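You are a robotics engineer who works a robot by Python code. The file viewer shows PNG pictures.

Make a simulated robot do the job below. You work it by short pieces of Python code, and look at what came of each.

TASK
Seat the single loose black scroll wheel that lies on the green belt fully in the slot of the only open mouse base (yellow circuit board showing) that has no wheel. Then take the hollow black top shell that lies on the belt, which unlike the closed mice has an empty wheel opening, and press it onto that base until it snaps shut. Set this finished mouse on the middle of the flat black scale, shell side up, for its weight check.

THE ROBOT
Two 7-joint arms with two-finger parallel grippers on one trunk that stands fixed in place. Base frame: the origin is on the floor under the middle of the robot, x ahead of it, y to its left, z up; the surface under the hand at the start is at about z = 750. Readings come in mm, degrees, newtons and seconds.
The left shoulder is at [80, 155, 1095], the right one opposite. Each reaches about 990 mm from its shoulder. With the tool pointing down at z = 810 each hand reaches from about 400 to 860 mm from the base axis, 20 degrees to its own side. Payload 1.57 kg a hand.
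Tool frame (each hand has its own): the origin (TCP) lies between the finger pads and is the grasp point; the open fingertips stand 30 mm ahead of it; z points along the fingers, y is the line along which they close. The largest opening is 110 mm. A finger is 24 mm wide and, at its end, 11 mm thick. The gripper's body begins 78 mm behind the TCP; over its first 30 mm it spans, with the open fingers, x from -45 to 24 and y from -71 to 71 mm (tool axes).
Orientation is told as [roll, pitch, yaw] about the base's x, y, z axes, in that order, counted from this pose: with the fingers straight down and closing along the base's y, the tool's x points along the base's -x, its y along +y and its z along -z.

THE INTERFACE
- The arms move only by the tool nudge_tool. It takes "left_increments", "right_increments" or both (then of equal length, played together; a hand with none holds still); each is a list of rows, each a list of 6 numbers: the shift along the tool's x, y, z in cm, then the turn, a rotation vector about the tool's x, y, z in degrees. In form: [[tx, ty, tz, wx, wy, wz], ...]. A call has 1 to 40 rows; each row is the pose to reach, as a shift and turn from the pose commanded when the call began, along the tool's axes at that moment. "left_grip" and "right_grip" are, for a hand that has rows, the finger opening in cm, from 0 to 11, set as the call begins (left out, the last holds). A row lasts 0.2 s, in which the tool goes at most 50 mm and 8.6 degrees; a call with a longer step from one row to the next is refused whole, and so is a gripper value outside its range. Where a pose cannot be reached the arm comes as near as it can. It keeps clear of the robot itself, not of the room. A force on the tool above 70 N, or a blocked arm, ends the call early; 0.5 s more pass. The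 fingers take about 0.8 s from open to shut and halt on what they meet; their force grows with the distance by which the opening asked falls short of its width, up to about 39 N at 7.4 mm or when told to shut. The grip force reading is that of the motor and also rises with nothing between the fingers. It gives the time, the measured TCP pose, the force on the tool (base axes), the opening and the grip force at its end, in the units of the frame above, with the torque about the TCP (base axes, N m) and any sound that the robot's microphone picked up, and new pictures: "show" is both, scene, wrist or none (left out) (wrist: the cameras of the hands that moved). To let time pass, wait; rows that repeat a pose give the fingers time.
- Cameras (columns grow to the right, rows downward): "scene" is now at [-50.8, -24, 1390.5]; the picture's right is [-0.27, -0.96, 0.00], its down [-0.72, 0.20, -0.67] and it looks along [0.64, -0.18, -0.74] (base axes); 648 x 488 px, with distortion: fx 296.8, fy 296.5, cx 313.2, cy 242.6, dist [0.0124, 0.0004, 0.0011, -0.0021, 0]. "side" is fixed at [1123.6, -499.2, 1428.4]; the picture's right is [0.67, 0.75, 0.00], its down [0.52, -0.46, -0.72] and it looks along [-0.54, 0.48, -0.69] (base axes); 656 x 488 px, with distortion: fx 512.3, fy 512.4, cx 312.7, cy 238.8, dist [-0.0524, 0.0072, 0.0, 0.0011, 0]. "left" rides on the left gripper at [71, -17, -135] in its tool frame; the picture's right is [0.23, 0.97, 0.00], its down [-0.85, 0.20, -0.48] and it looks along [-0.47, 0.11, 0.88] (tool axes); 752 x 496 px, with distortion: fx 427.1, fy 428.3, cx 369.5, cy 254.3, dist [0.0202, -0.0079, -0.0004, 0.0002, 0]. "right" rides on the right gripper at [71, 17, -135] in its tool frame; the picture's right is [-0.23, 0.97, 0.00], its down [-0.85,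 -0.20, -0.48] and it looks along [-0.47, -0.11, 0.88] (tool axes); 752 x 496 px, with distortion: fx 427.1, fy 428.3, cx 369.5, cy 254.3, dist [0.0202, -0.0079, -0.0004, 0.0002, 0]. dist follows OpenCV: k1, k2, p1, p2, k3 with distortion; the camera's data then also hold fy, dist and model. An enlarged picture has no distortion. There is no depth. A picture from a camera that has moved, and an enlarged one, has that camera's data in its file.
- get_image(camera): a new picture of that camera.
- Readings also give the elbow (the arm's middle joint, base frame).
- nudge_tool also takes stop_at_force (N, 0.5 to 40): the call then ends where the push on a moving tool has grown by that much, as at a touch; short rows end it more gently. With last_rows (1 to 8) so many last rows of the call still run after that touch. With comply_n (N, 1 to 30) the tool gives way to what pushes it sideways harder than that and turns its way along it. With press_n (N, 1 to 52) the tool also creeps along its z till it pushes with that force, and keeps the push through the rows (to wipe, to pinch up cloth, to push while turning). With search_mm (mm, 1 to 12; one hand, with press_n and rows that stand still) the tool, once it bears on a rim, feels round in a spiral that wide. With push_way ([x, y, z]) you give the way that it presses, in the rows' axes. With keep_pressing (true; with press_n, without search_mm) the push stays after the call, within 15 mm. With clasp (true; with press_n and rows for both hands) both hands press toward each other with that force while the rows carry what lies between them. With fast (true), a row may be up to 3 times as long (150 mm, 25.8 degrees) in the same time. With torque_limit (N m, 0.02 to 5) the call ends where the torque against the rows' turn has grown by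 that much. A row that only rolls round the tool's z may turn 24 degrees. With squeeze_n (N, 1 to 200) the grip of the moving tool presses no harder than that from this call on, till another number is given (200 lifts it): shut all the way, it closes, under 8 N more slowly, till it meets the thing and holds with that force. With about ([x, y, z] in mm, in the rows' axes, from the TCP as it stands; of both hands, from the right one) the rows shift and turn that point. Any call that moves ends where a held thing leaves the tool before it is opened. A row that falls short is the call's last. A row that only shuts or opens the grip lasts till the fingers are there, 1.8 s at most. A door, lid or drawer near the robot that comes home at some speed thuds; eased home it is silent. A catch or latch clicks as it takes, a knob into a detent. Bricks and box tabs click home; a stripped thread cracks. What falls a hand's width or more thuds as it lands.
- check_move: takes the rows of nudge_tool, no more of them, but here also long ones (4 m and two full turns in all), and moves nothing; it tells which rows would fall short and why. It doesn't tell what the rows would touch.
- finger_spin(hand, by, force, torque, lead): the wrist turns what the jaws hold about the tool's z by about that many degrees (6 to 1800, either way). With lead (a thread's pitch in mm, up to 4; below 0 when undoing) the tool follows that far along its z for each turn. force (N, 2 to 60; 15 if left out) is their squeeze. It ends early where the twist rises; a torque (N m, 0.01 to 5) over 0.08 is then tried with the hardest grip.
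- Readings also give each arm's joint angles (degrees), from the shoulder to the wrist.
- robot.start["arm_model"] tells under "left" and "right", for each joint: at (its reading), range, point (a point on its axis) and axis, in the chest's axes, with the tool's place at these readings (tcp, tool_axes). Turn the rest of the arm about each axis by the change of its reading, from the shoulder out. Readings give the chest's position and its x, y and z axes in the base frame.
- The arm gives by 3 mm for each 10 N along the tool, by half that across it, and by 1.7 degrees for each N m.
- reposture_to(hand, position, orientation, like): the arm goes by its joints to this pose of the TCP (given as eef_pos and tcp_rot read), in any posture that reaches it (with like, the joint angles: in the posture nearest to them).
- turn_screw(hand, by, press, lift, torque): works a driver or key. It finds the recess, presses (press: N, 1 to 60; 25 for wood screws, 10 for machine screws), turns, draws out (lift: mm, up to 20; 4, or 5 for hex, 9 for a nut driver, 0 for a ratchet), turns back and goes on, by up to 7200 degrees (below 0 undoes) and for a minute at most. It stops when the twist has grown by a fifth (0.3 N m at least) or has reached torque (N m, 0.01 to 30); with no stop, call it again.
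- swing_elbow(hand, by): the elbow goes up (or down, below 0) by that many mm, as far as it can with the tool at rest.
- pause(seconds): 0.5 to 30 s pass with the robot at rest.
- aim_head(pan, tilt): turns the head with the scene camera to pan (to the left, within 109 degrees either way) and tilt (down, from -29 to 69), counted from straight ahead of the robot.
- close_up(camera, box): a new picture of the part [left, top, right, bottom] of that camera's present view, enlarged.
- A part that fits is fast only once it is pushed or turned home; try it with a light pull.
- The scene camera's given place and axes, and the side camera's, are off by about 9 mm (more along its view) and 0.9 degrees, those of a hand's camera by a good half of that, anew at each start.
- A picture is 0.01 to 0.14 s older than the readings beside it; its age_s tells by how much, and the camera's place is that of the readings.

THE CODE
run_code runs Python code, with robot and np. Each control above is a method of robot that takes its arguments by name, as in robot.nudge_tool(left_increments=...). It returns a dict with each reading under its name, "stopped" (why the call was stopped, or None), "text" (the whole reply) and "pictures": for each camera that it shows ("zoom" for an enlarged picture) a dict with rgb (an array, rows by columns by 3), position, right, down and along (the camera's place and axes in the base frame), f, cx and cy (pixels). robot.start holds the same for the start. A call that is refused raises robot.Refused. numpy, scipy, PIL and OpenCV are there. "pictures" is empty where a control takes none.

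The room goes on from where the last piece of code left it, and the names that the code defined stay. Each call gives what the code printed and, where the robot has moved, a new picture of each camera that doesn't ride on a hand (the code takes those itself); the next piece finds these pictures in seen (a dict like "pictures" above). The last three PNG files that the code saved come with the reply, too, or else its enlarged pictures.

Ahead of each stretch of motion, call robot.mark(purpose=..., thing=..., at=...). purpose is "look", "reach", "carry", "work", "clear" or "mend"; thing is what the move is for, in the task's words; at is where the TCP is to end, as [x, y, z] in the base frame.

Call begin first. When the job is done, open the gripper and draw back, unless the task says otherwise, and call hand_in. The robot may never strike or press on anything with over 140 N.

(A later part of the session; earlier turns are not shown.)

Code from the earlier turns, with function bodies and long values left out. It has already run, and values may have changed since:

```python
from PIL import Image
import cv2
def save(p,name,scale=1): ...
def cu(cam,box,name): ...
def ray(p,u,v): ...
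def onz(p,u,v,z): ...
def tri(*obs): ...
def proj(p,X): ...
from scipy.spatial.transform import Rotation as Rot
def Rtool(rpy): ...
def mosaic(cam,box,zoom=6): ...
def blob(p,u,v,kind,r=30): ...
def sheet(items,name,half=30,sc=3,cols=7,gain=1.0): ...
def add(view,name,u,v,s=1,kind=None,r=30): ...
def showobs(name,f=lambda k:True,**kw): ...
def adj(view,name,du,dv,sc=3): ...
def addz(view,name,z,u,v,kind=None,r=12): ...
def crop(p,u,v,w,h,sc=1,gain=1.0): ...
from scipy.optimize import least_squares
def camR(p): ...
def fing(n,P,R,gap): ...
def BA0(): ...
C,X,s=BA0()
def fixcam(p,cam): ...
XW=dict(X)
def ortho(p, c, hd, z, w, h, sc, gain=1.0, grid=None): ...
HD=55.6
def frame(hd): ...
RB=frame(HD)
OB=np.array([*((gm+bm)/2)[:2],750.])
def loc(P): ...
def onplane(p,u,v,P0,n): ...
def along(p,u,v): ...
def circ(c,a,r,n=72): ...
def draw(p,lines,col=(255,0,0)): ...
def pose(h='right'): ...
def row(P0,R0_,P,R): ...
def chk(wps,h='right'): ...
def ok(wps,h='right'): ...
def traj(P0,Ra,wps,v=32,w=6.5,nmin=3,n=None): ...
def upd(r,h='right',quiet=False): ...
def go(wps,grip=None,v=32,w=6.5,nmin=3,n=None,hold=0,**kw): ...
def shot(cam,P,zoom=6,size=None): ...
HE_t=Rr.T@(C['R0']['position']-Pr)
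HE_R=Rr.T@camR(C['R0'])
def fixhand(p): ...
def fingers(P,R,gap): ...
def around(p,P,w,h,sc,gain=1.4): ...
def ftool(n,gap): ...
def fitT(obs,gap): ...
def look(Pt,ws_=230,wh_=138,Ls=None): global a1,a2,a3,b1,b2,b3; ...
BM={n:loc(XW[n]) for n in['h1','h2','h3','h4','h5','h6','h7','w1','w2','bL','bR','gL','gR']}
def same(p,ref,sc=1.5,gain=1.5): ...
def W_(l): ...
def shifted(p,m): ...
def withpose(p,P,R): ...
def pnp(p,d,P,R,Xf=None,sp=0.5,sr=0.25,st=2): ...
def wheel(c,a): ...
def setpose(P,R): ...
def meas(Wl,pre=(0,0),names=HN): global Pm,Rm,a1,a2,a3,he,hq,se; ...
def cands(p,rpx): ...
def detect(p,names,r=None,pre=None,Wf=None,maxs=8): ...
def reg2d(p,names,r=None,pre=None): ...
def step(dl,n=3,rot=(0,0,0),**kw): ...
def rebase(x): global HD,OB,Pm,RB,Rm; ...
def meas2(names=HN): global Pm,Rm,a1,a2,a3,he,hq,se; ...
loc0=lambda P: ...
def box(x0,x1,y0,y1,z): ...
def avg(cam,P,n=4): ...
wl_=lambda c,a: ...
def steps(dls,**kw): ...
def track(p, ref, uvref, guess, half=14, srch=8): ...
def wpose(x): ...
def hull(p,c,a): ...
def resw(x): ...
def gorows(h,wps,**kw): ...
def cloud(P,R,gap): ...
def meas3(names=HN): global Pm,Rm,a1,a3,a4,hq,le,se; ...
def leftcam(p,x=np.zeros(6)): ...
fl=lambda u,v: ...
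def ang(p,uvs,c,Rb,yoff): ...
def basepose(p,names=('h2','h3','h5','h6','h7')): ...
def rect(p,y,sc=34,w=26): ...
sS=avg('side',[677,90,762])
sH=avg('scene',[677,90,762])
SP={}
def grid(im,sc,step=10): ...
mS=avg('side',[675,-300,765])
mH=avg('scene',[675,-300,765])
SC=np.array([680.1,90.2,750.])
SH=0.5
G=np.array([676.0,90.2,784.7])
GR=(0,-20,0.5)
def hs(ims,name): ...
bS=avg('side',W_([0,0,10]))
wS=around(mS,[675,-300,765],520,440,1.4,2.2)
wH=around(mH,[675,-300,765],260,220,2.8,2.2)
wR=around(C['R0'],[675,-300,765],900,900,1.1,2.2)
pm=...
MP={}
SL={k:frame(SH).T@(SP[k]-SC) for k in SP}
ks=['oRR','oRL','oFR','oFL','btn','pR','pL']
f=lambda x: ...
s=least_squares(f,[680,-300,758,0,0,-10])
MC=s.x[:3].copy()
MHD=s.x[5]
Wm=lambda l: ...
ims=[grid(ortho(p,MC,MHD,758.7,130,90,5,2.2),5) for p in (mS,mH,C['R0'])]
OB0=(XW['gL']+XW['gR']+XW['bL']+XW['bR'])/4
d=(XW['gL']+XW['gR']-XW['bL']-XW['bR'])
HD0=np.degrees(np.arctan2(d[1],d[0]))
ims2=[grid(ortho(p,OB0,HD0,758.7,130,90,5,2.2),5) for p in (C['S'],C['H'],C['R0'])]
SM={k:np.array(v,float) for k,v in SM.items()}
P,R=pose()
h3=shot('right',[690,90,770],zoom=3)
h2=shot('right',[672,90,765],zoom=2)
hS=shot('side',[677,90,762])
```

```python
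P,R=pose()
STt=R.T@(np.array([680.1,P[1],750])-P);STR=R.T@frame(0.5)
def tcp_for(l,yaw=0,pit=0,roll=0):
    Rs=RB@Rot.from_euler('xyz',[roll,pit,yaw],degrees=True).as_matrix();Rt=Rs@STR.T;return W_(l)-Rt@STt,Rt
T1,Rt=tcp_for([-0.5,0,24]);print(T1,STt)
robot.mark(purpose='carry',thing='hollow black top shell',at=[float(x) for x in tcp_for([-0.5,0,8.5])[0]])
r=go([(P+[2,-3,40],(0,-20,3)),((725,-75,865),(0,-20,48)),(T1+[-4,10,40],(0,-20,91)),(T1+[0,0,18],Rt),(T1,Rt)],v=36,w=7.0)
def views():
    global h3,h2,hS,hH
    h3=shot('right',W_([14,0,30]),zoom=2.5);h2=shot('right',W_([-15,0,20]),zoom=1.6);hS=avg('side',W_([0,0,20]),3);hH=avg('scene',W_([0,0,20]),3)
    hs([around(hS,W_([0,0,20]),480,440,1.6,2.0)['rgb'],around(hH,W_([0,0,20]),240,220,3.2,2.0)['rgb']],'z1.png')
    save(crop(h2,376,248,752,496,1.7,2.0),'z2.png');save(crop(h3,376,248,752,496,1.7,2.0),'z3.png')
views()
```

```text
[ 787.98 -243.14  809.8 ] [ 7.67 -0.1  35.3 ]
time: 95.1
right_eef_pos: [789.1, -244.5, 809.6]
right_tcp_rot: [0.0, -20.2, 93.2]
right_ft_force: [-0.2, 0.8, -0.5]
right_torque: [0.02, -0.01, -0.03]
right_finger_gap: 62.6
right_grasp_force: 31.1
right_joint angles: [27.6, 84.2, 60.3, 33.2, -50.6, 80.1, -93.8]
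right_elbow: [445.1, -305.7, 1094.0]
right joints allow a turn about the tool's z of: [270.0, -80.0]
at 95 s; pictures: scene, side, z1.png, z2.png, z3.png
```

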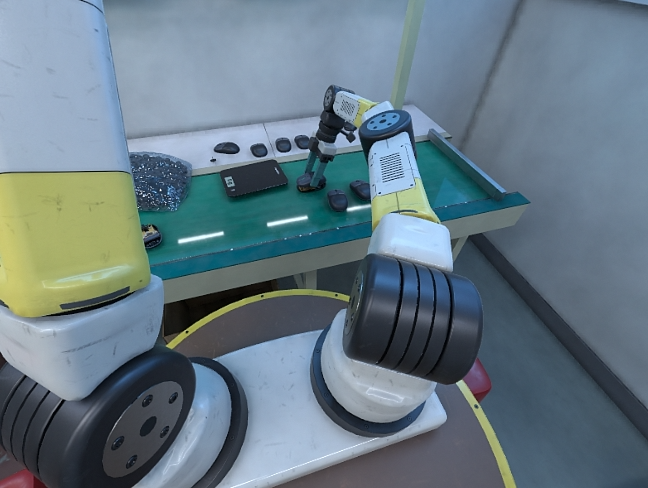

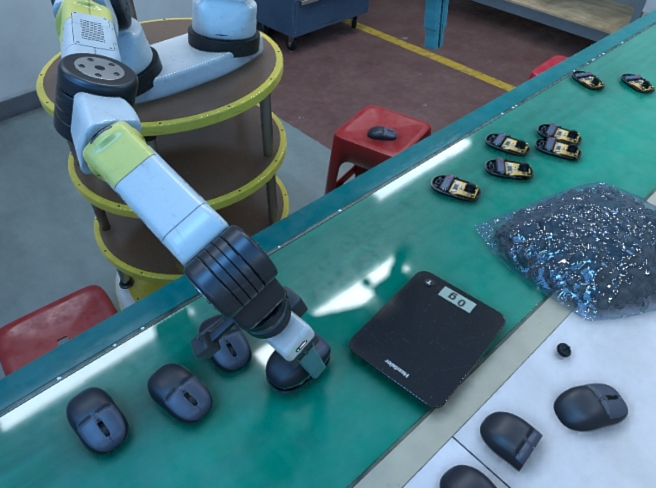

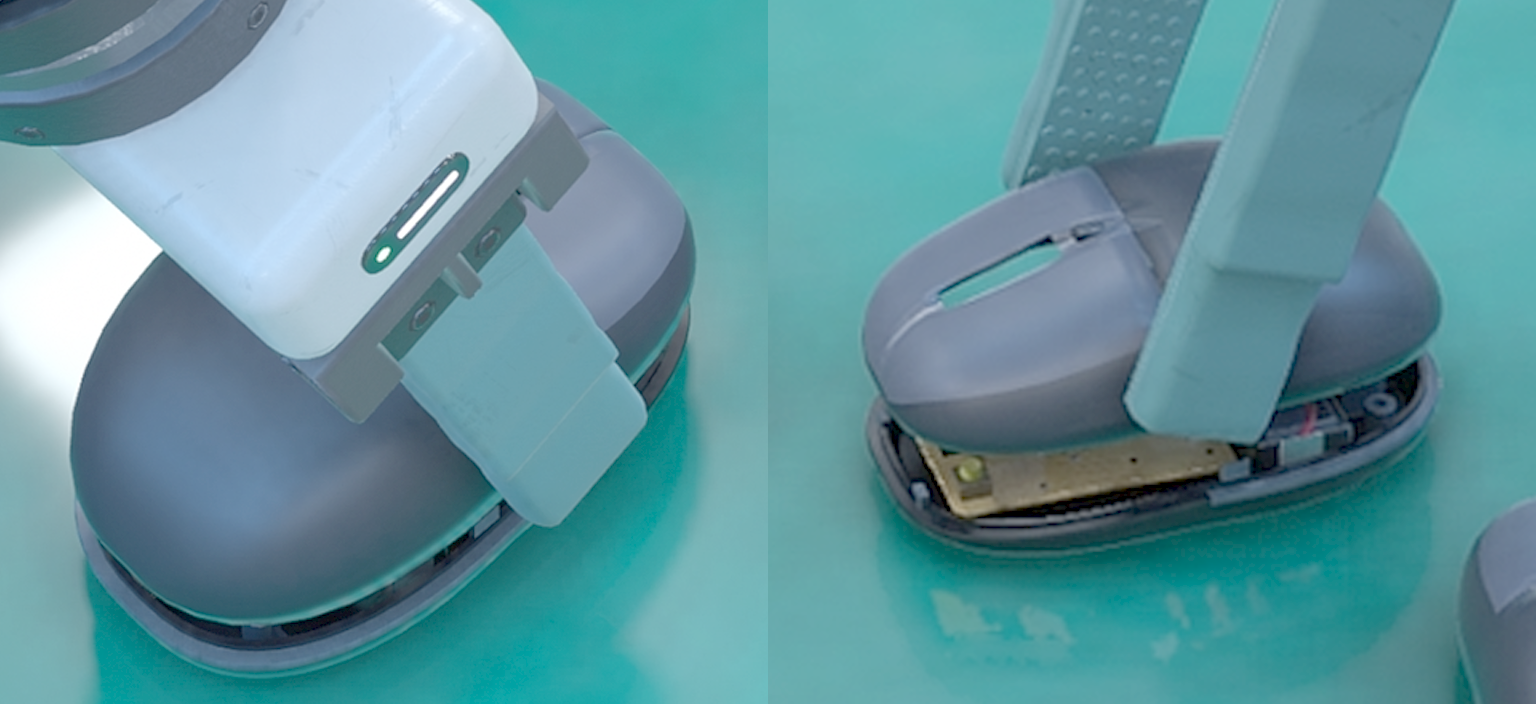

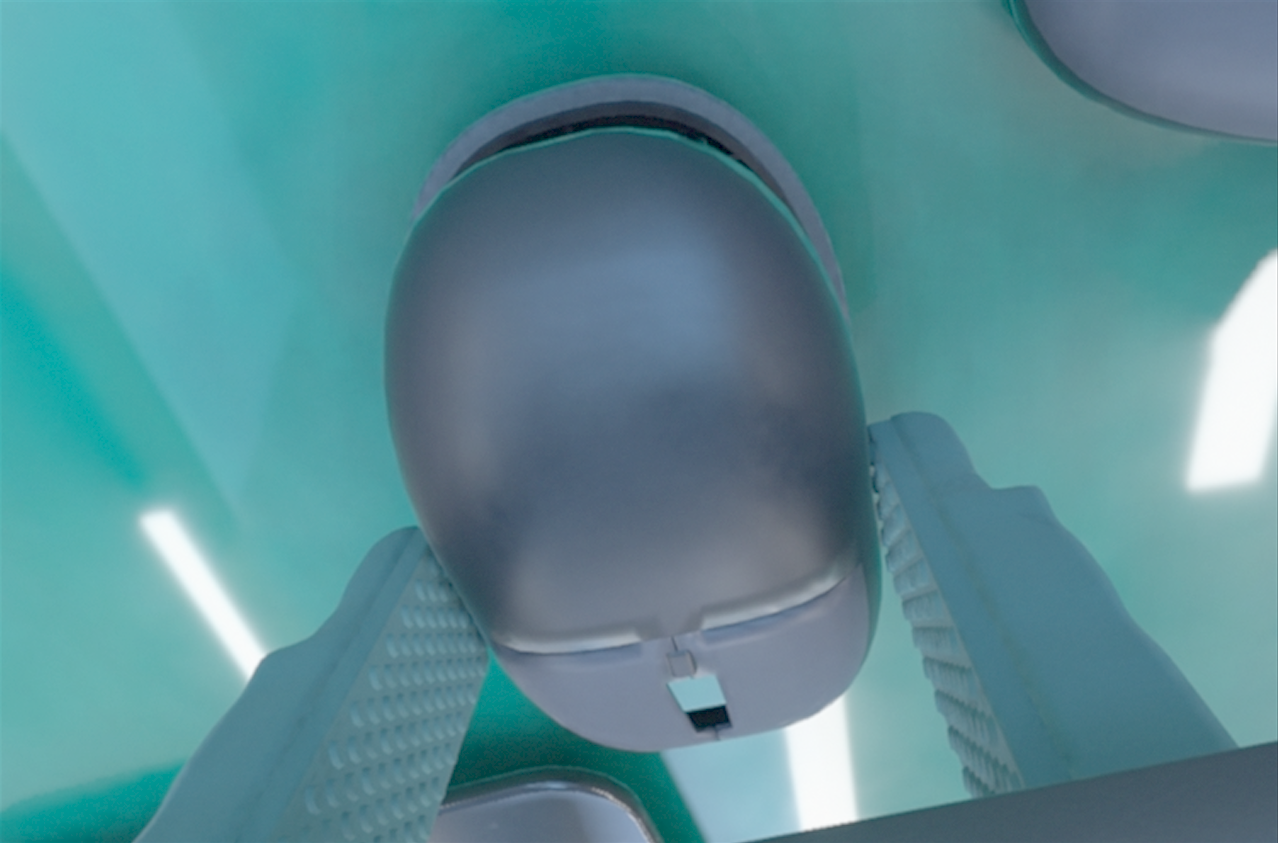

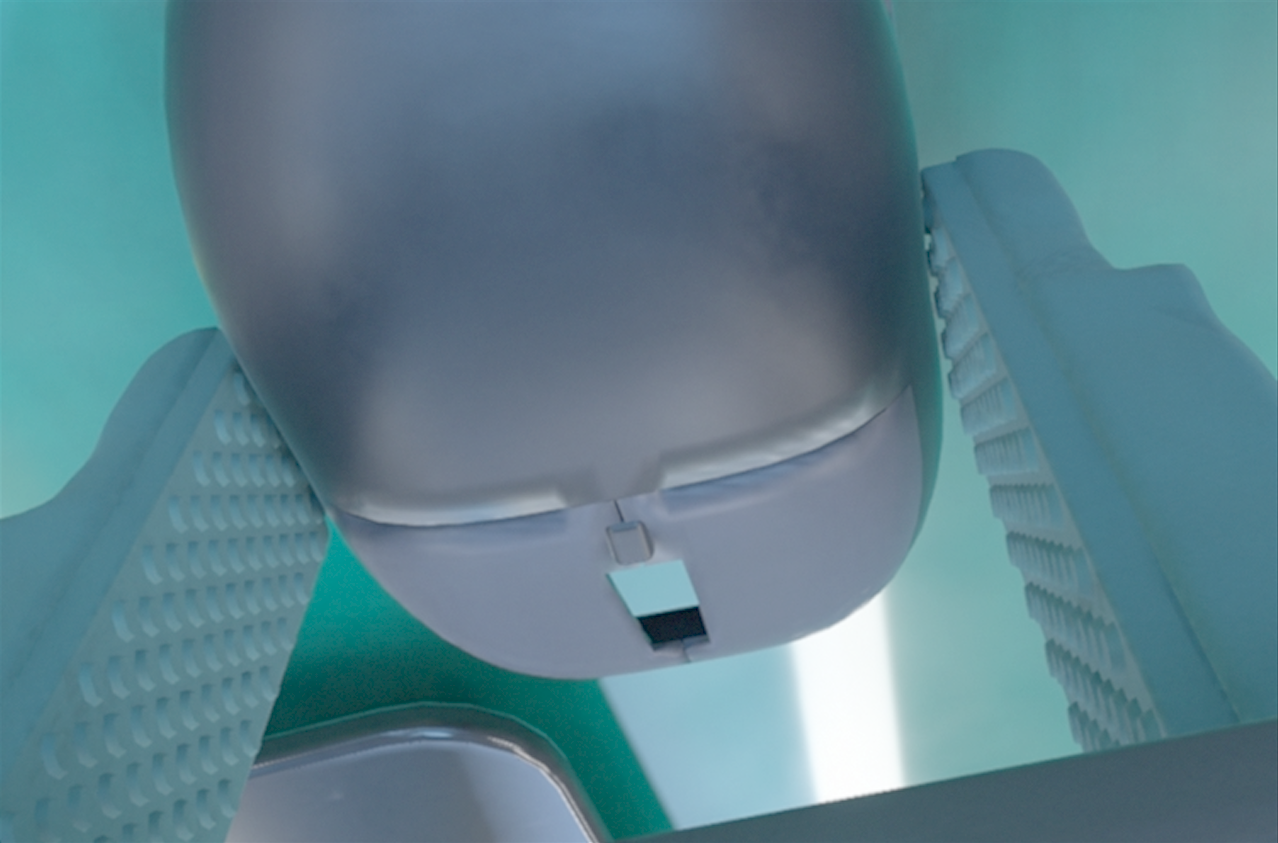

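```python
from scipy.ndimage import map_coordinates, gaussian_filter1d
def samp(p,Ps):
    uv=np.array([proj(p,x) for x in Ps]);return np.stack([map_coordinates(p['rgb'][...,c].astype(float),[uv[:,1],uv[:,0]],order=1) for c in range(3)],-1)
TH=np.arange(0,360,5);rs=np.arange(25,60,0.1);res={}
for nm,p in (('S',sS),('H',sH),('L',C['L0'])):
    out=[]
    for t in TH:
        e=frame(SH+t)[:,0];c=samp(p,[SC+e*r_ for r_ in rs]);g=(c[:,1]-c[:,0])/(c[:,1]+c[:,0]+4)
        d=gaussian_filter1d(g,2.5,order=1);out.append(rs[np.argmax(d)])
    res[nm]=np.array(out)
for i,t in enumerate(TH[:37]):
    j=(-i)%72;print(t,'left',*[f"{res[k][i]:.1f}" for k in 'SHL'],' right',*[f"{res[k][j]:.1f}" for k in 'SHL'])
```

```text
0 left 52.6 45.1 28.1  right 52.6 45.1 28.1
5 left 53.0 45.9 54.7  right 52.9 35.0 28.2
10 left 53.0 45.9 55.0  right 53.3 35.4 28.5
15 left 52.4 36.5 55.2  right 53.4 59.5 55.2
20 left 31.5 37.7 54.3  right 52.6 59.3 54.9
25 left 27.6 59.0 52.2  right 50.7 55.2 53.5
30 left 50.2 56.1 49.0  right 49.2 51.2 51.2
35 left 29.2 51.3 45.5  right 46.0 45.9 48.1
40 left 27.1 48.2 42.1  right 42.9 44.4 45.1
45 left 25.5 44.5 39.2  right 40.4 41.8 42.3
50 left 46.1 43.2 36.5  right 36.8 39.2 39.7
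55 left 44.5 40.6 34.1  right 38.6 36.6 37.3
60 left 44.0 38.6 32.3  right 36.4 34.7 35.3
65 left 43.6 36.9 34.3  right 34.8 33.0 33.7
70 left 43.4 35.8 33.3  right 33.6 31.9 31.8
75 left 43.2 33.4 31.7  right 32.5 30.9 33.2
80 left 43.2 33.0 32.1  right 28.4 31.7 32.5
85 left 43.4 31.9 31.0  right 31.3 31.3 33.1
90 left 43.7 32.8 31.6  right 31.3 29.3 32.0
95 left 44.4 32.3 31.6  right 27.9 29.9 32.5
100 left 44.5 33.0 32.5  right 28.3 30.6 32.9
105 left 45.7 33.5 33.1  right 32.6 31.3 32.7
110 left 47.7 33.9 33.4  right 33.3 32.0 33.1
115 left 50.0 34.8 33.8  right 34.8 33.0 35.0
120 left 52.3 36.0 36.0  right 36.1 34.1 35.2
125 left 56.0 37.5 37.1  right 37.7 37.6 37.7
130 left 58.1 39.1 39.0  right 39.5 39.1 39.1
135 left 58.5 41.1 42.0  right 41.6 39.1 40.8
140 left 58.2 42.8 44.1  right 44.2 43.2 42.7
145 left 58.7 44.8 46.4  right 45.9 43.5 44.8
150 left 59.1 47.0 48.6  right 46.3 46.1 47.7
155 left 59.5 49.1 50.5  right 48.8 48.7 48.4
160 left 58.4 51.3 52.1  right 50.8 50.8 51.4
165 left 57.2 52.7 52.6  right 52.5 52.4 52.5
170 left 56.2 53.6 53.3  right 53.8 53.1 53.1
175 left 55.7 53.5 53.3  right 54.7 53.4 53.4
180 left 55.2 53.2 53.1  right 55.2 53.2 53.1
at 95 s; pictures: none, as the robot has not moved
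```

```python
from scipy.interpolate import CubicSpline
RT={0:53.0,10:53.4,15:53.4,20:52.6,25:50.9,30:48.8,35:46.4,40:44.0,45:41.7,50:39.5,60:35.9,70:33.3,80:31.7,90:31.3,100:31.9,110:33.5,120:36.0,130:39.4,140:43.9,150:48.4,160:51.9,170:53.4,180:53.2}
def rim(z=0,dr=0,th=np.arange(0,361,3)):
    cs=CubicSpline(list(RT),list(RT.values()),bc_type='clamped');th=np.array(th,float);t=np.abs((th+180)%360-180)
    return np.stack([(cs(t)+dr)*np.cos(np.radians(th)),(cs(t)+dr)*np.sin(np.radians(th)),0*t+z],-1)
def ov(p,c,hd,z,sc=6,dr=0,gain=2.0,dx=0):
    im=np.ascontiguousarray(ortho(p,c,hd,z,120,76,sc,gain));H,W=im.shape[:2]
    for x,y,_ in rim(0,dr,np.arange(0,360,5)): cv2.circle(im,(int(16*(W/2+(x+dx)*sc)),int(16*(H/2-y*sc))),16,(255,0,0),-1,cv2.LINE_AA,4)
    return im
ims=[ov(p,SC,SH,750) for p in (sS,sH,C['L0'])]+[ov(C['S'],OB0,HD0,758.5,dx=-0.6),ov(bS,OB,HD,758.5,dx=-0.6),ov(C['R0'],OB0,HD0,758.5,dx=-0.6)]
Image.fromarray(np.hstack([np.vstack(ims[:3]),np.vstack(ims[3:])])).save('z1.png')
```

```text
at 95 s; pictures: z1.png
```

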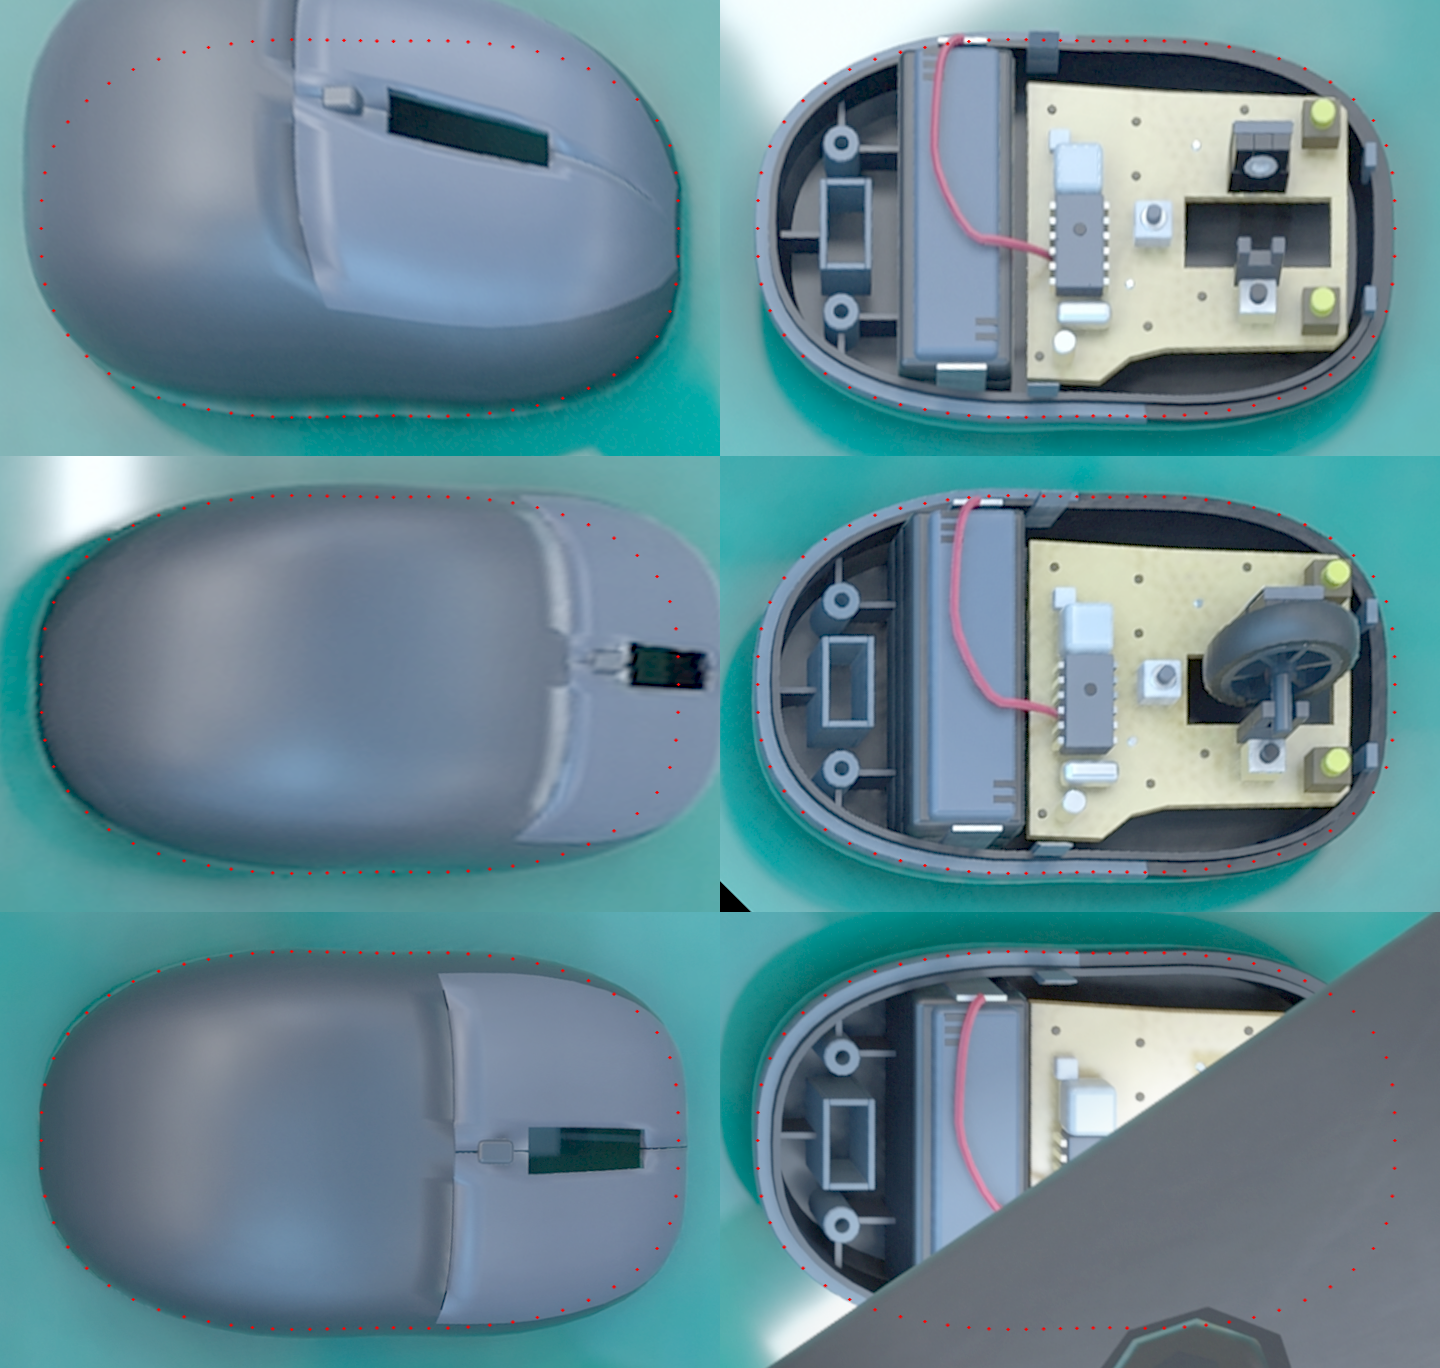

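```python
for k,v in {60:36.1,70:33.5,80:31.9,90:31.5,100:32.2,110:33.8,120:36.2}.items(): RT[k]=v
def dots(p,Ps,col=(255,0,0),r=1.2):
    im=np.ascontiguousarray(p['rgb'].copy())
    for x in Ps:
        u,v=proj(p,x);cv2.circle(im,(int(16*u),int(16*v)),int(16*r),col,-1,cv2.LINE_AA,4)
    q=dict(p);q['rgb']=im;return q
def shellpts(c,Rs): return [c+Rs@x for x in list(rim(0,0,np.arange(0,360,5)))+list(SM.values())]
def basepts(): return [W_(x+[-0.7,0,0]) for x in rim(8.5,0.3,np.arange(0,360,5))]+[W_(BM[k]) for k in('h1','h2','h4','gL','bL')]
def show(c,Rs):
    global VS,VH,VR
    VS=around(hS,W_([0,0,16]),440,420,2.5,2.0);VH=around(hH,W_([0,0,20]),220,160,6,2.0);VR=around(h2,W_([-15,0,20]),400,440,2.5,2.0)
    for p,n in((VS,'z1.png'),(VH,'z2.png'),(VR,'z3.png')): save(dots(dots(p,shellpts(c,Rs)),basepts(),(255,255,0)),n)
P,R=pose();c=P+R@STt;Rs=R@STR;print(loc(c));show(c,Rs)
```

```text
[-1.73 -1.11 23.83]
at 95 s; pictures: z1.png, z2.png, z3.png
```

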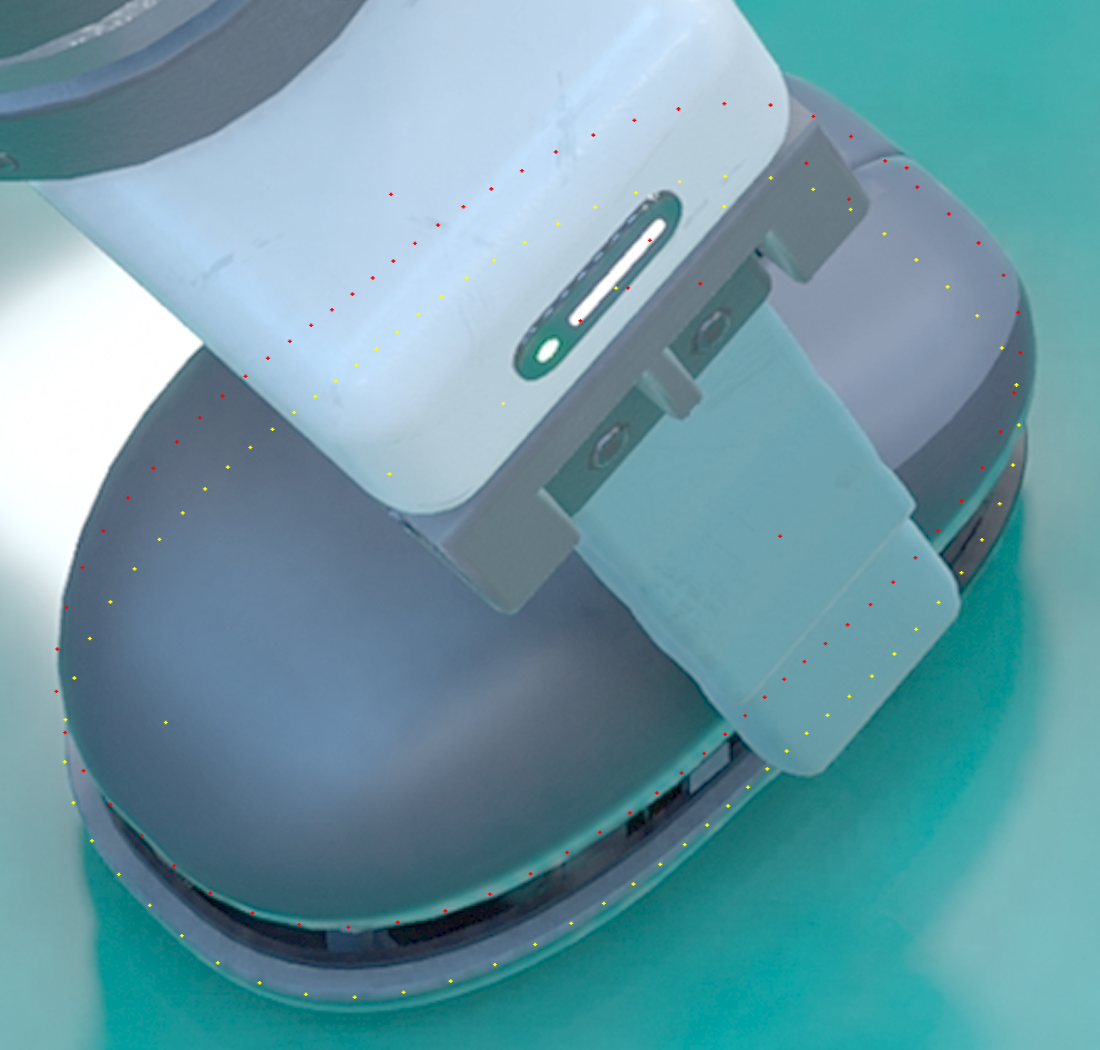

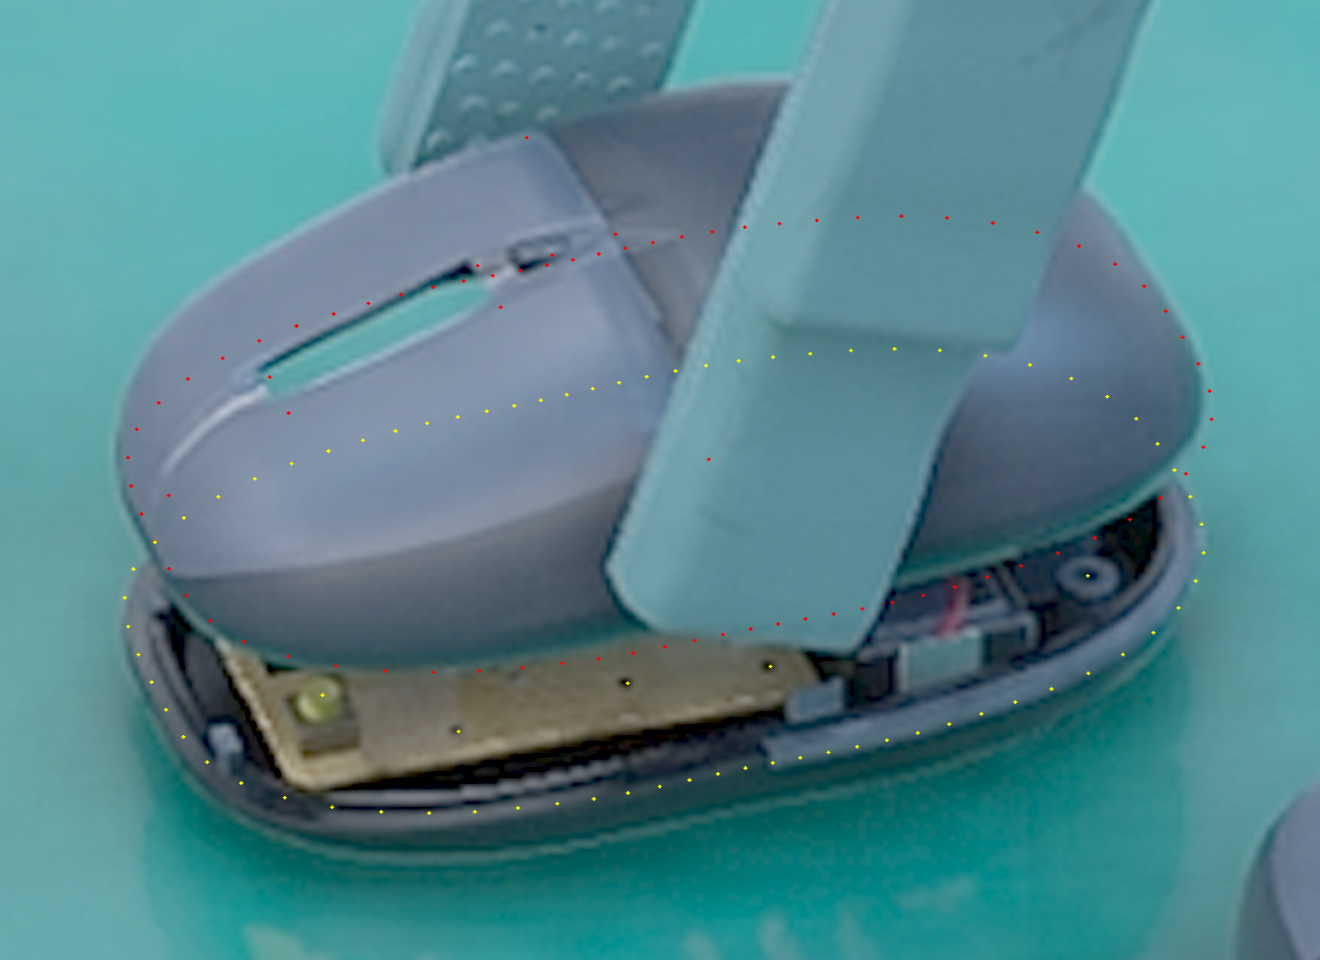

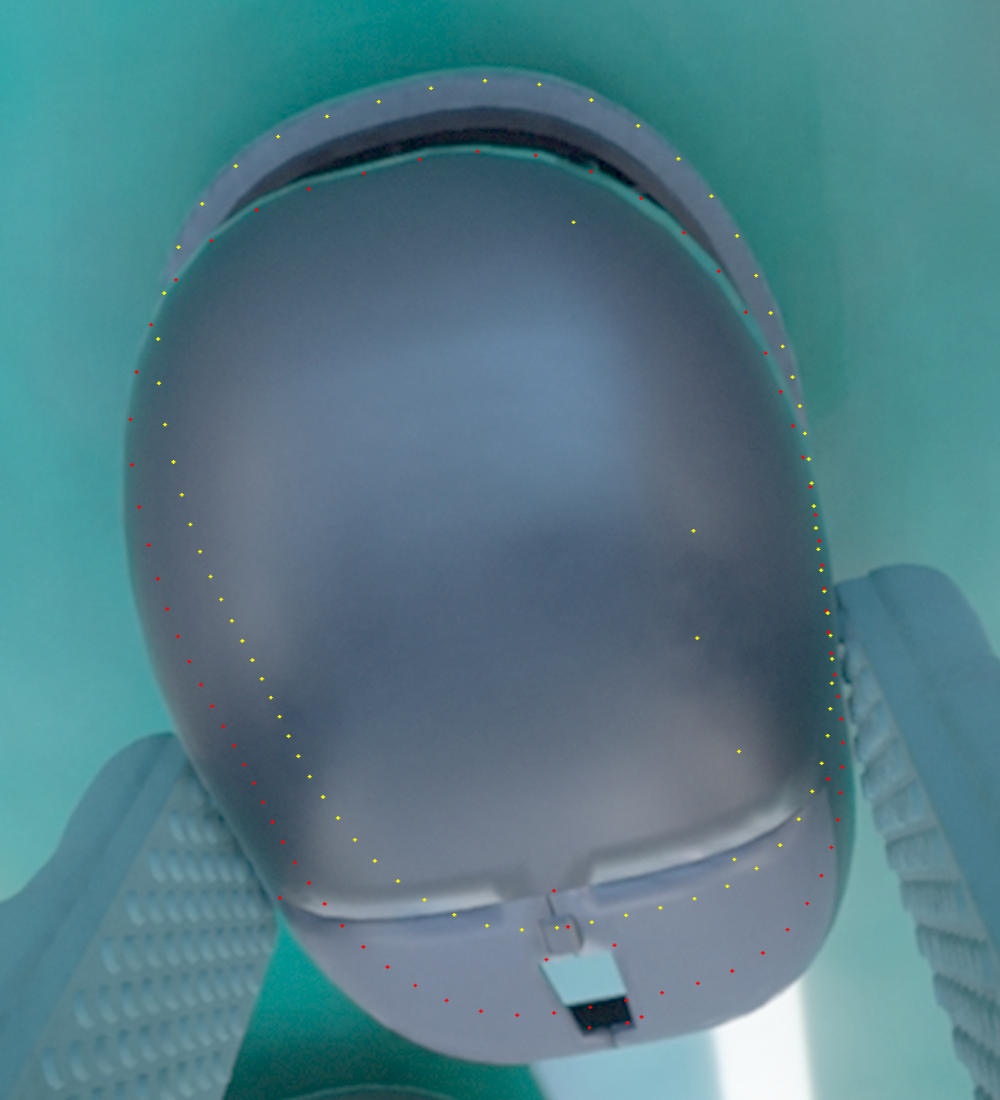

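```python
def projn(p,X):
    D=np.array(X)-p['position'];z=D@p['along'];return np.stack([p['cx']+p['f']*(D@p['right'])/z,p['cy']+p['f']*(D@p['down'])/z],-1)
print(projn(VS,[W_([0,0,0])]),proj(VS,W_([0,0,0])),projn(VH,[W_([0,0,0])]),proj(VH,W_([0,0,0])),projn(VR,[W_([0,0,0])]),proj(VR,W_([0,0,0])))
def cdist(uv,pts):
    out=[]
    a=uv[:-1];d=uv[1:]-a;L=np.linalg.norm(d,axis=1)
    for q in pts:
        t=np.clip(((q-a)*d).sum(1)/L**2,0,1);e=q-(a+d*t[:,None]);i=np.argmin((e**2).sum(1));out.append((d[i,0]*e[i,1]-d[i,1]*e[i,0])/L[i])
    return np.array(out)
RIM=rim(0,0,np.arange(0,361,2))
def handcam(p,P,R):
    M=R@HE_R;q=dict(p);q.update(position=P+R@HE_t,right=M[:,0],down=M[:,1],along=M[:,2]);return q
def fitshell(O,x0):
    P,R=pose()
    def un(x): return W_(x[:3]),RB@Rot.from_euler('xyz',x[3:6],degrees=True).as_matrix(),P+RB@x[6:9],Rot.from_rotvec(np.radians(RB@x[9:12])).as_matrix()@R
    def f(x):
        c,Rs,P1,R1=un(x);V={'S':VS,'H':VH,'R':handcam(VR,P1,R1)};out=[x[6:9]/1.2,x[9:12]/0.25,[x[12]/0.3,(x[13]-6.8)/1.0,(x[14]-0.4)/0.3]]
        Rm_=rim(0,x[12],np.arange(0,361,2))
        for k,o in O.items():
            s=2.5 if k=='H' else 2
            if 'rim' in o: out.append(cdist(projn(V[k],c+Rm_@Rs.T),np.array(o['rim'],float))/s)
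            if 'base' in o: out.append(cdist(projn(V[k],OB+(rim(x[13],x[14],np.arange(0,361,2))+[-0.7,0,0])@RB.T),np.array(o['base'],float))/s)
            for n in SM:
                if n in o: out.append((proj(V[k],c+Rs@SM[n])-o[n])/s)
        return np.concatenate(out)
    s=least_squares(f,np.r_[x0,np.zeros(9),0,6.8,0.4],loss='soft_l1');print('shell',s.x[:6],'hand',s.x[6:12],s.x[12:],'rms',np.sqrt(np.mean(s.fun**2)).round(2),'sd',np.sqrt(np.diag(np.linalg.inv(s.jac.T@s.jac)))[:6]);return un(s.x)
O={'S':{'rim':[(100,790),(145,836),(212,893),(300,926),(350,930),(400,927),(450,914),(530,880),(600,839),(660,798),(725,740),(945,548),(975,508),(1000,465)]},
'H':{'rim':[(170,587),(210,627),(290,660),(385,671),(480,667),(560,653),(630,640),(910,586),(1000,564),(1095,528),(1160,486)],'oRR':(470,258),'oRL':(492,297),'oFR':(256,371),'oFL':(276,400),'btn':(541,250),'seamR':(605,226)},
'R':{'oRR':(539,965),'oRL':(612,950),'oFR':(582,1036),'oFL':(636,1026),'btn':(561,936),'seamR':(548,894),'pR':(283,903),'pL':(828,777),'rim':[(258,205),(310,183),(365,168),(420,153),(478,146),(536,149),(591,166),(645,194),(690,229),(724,268),(752,310),(212,236)],
'base':[(176,236),(200,190),(235,155),(280,123),(330,99),(380,82),(430,71),(485,67),(540,72),(595,88),(642,116),(684,152),(718,192),(745,233),(778,308)]}}
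c,Rs,Pm,Rm=fitshell(O,[-1,-1,24]);setpose(Pm,Rm);h2=handcam(h2,Pm,Rm);show(c,Rs)
```

```text
[[553.53 611.99]] [553.53 611.99] [[661.07 646.05]] [661.07 646.05] [[525.46 554.35]] [525.46 554.35]
shell [-1.23 -1.7  24.2   0.73  0.05 -0.82] hand [ 0.94 -0.76 -0.63  0.54  0.33 -0.06] [0.58 7.55 0.49] rms 1.31 sd [0.16 0.16 0.19 0.46 0.27 0.21]
at 95 s; pictures: z1.png, z2.png, z3.png
```

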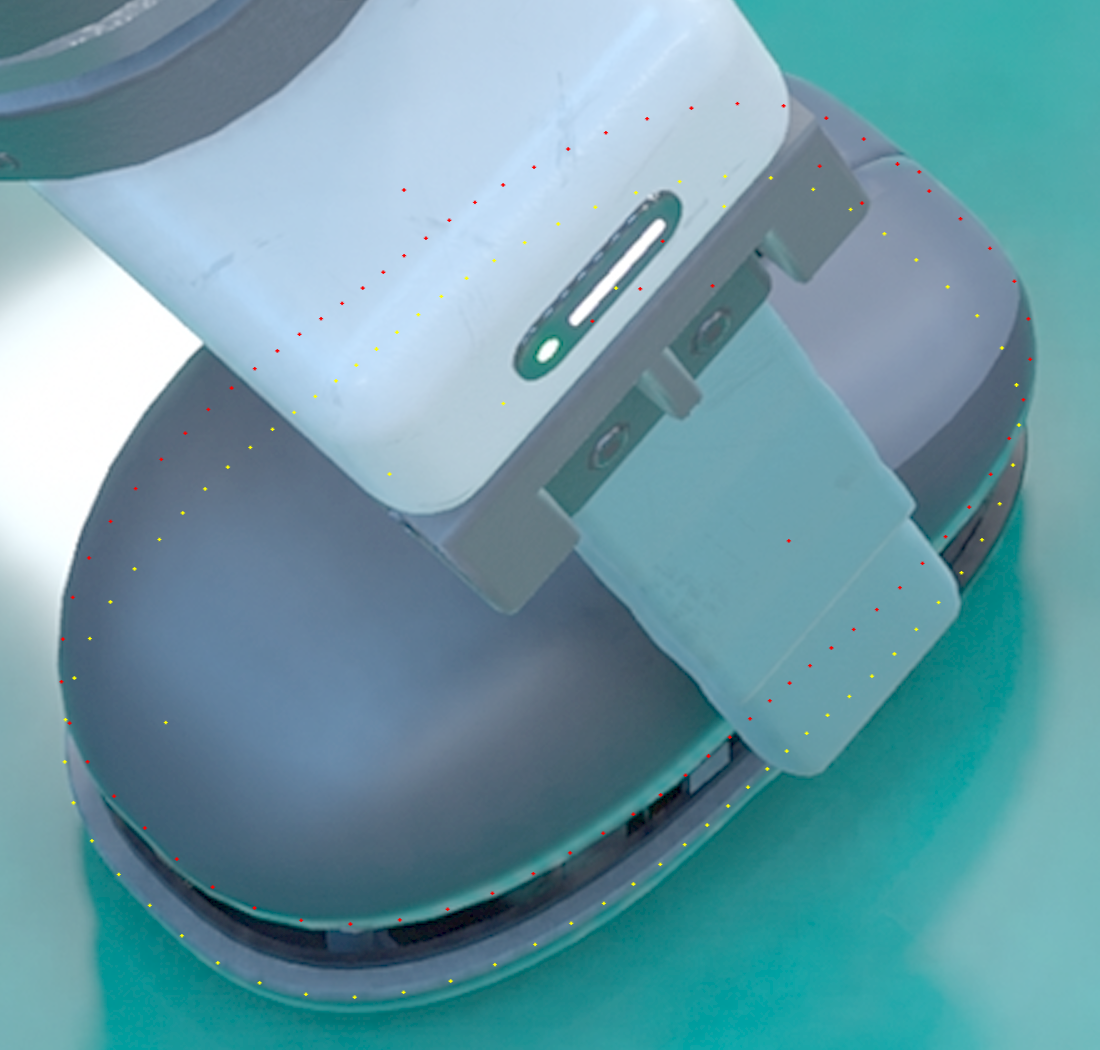

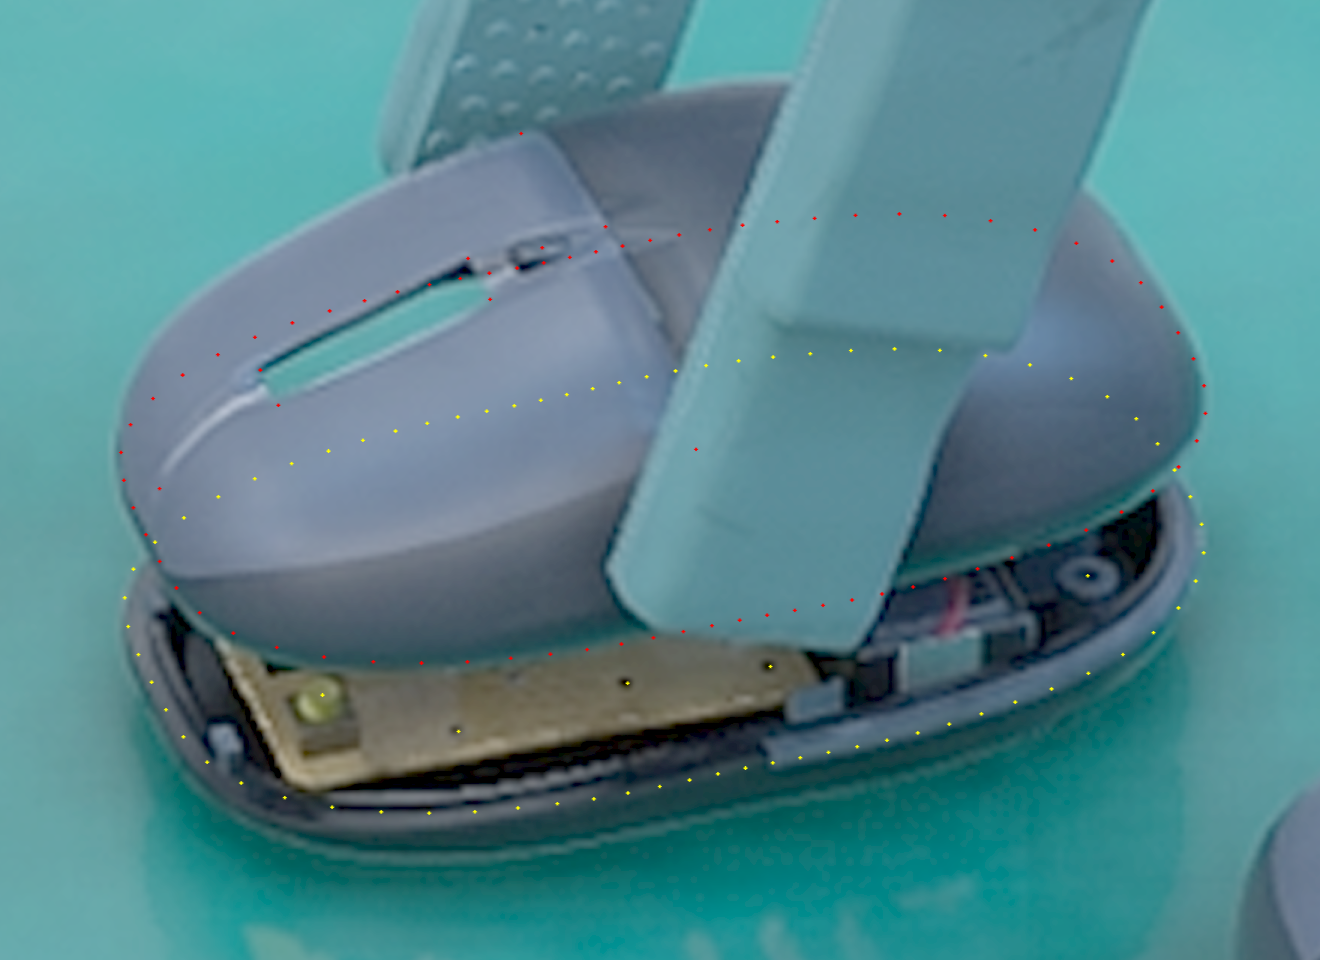

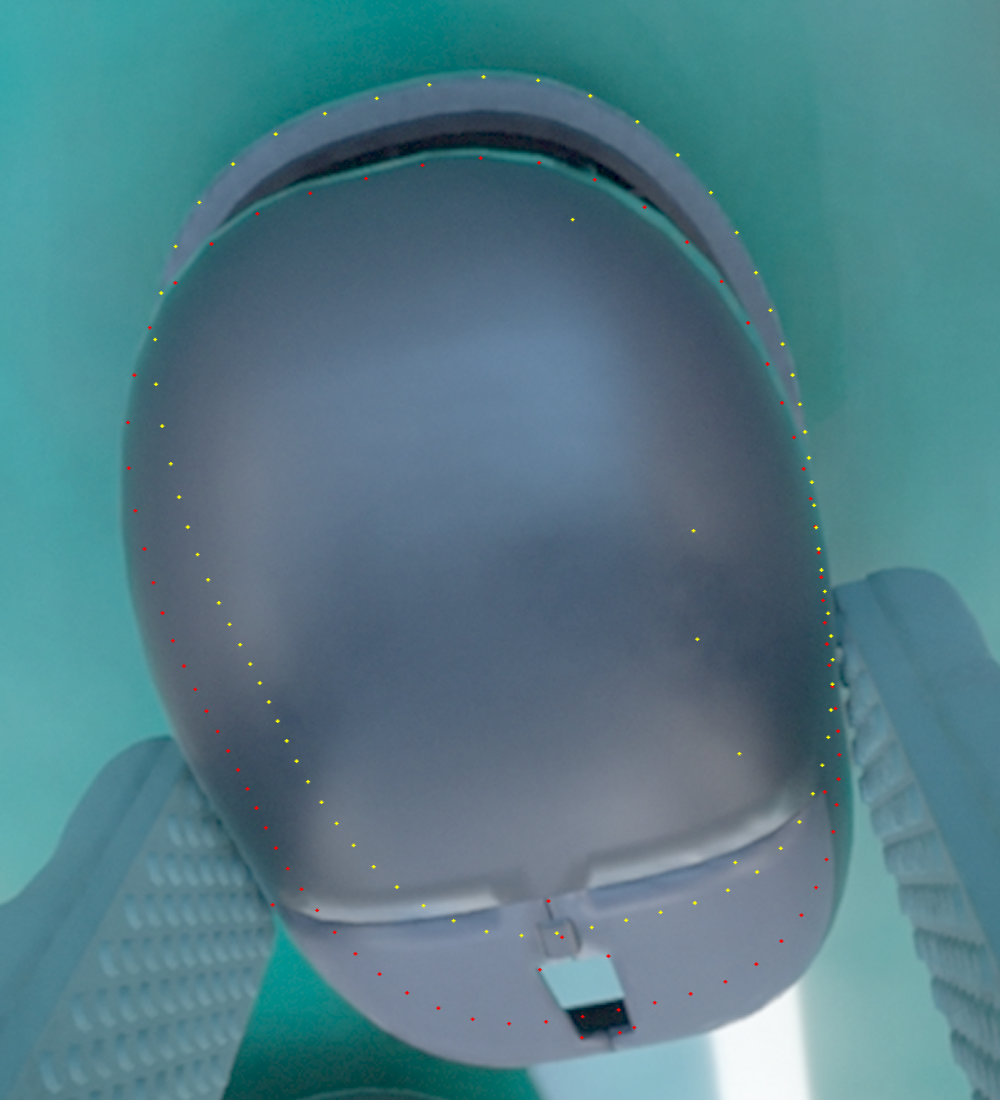

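```python
WT=Rm.T@(c-Pm);STt=WT.copy();STR=Rm.T@Rs
robot.mark(purpose='carry',thing='hollow black top shell',at=[float(x) for x in tcp_for([-0.5,0,8.5])[0]])
r=steps([(0.4,1.0,-1.5,0.5,-0.4,0),(0.7,1.7,-4.0,0.8,-0.7,0),(0.7,1.7,-7.0,0.8,-0.7,0),(0.7,1.7,-9.0,0.8,-0.7,0),(0.7,1.7,-10.2,0.8,-0.7,0)],stop_at_force=3)
views();P,R=pose();c=P+R@STt;Rs=R@STR;print(loc(c),Rot.from_matrix(RB.T@Rs).as_euler('xyz',degrees=True));show(W_([-0.5,0,14]),RB)
```

```text
end rpy [ -0.17 -19.87  93.99]
time: 96.3
right_eef_pos: [787.1, -242.2, 799.1]
right_tcp_rot: [-0.5, -20.0, 94.2]
right_ft_force: [1.0, -0.2, -0.2]
right_torque: [-0.01, 0.0, -0.01]
right_finger_gap: 62.6
right_grasp_force: 30.9
right_joint angles: [28.2, 84.6, 60.0, 34.4, -50.8, 78.8, -94.4]
right_elbow: [440.3, -312.0, 1087.5]
right joints allow a turn about the tool's z of: [280.0, -80.0]
force local [-0.26 -0.99 -0.2 ]
[ 0.33  0.38 14.34] [-0.27 -0.09  0.08]
at 96 s; pictures: scene, side, z1.png, z2.png, z3.png
```

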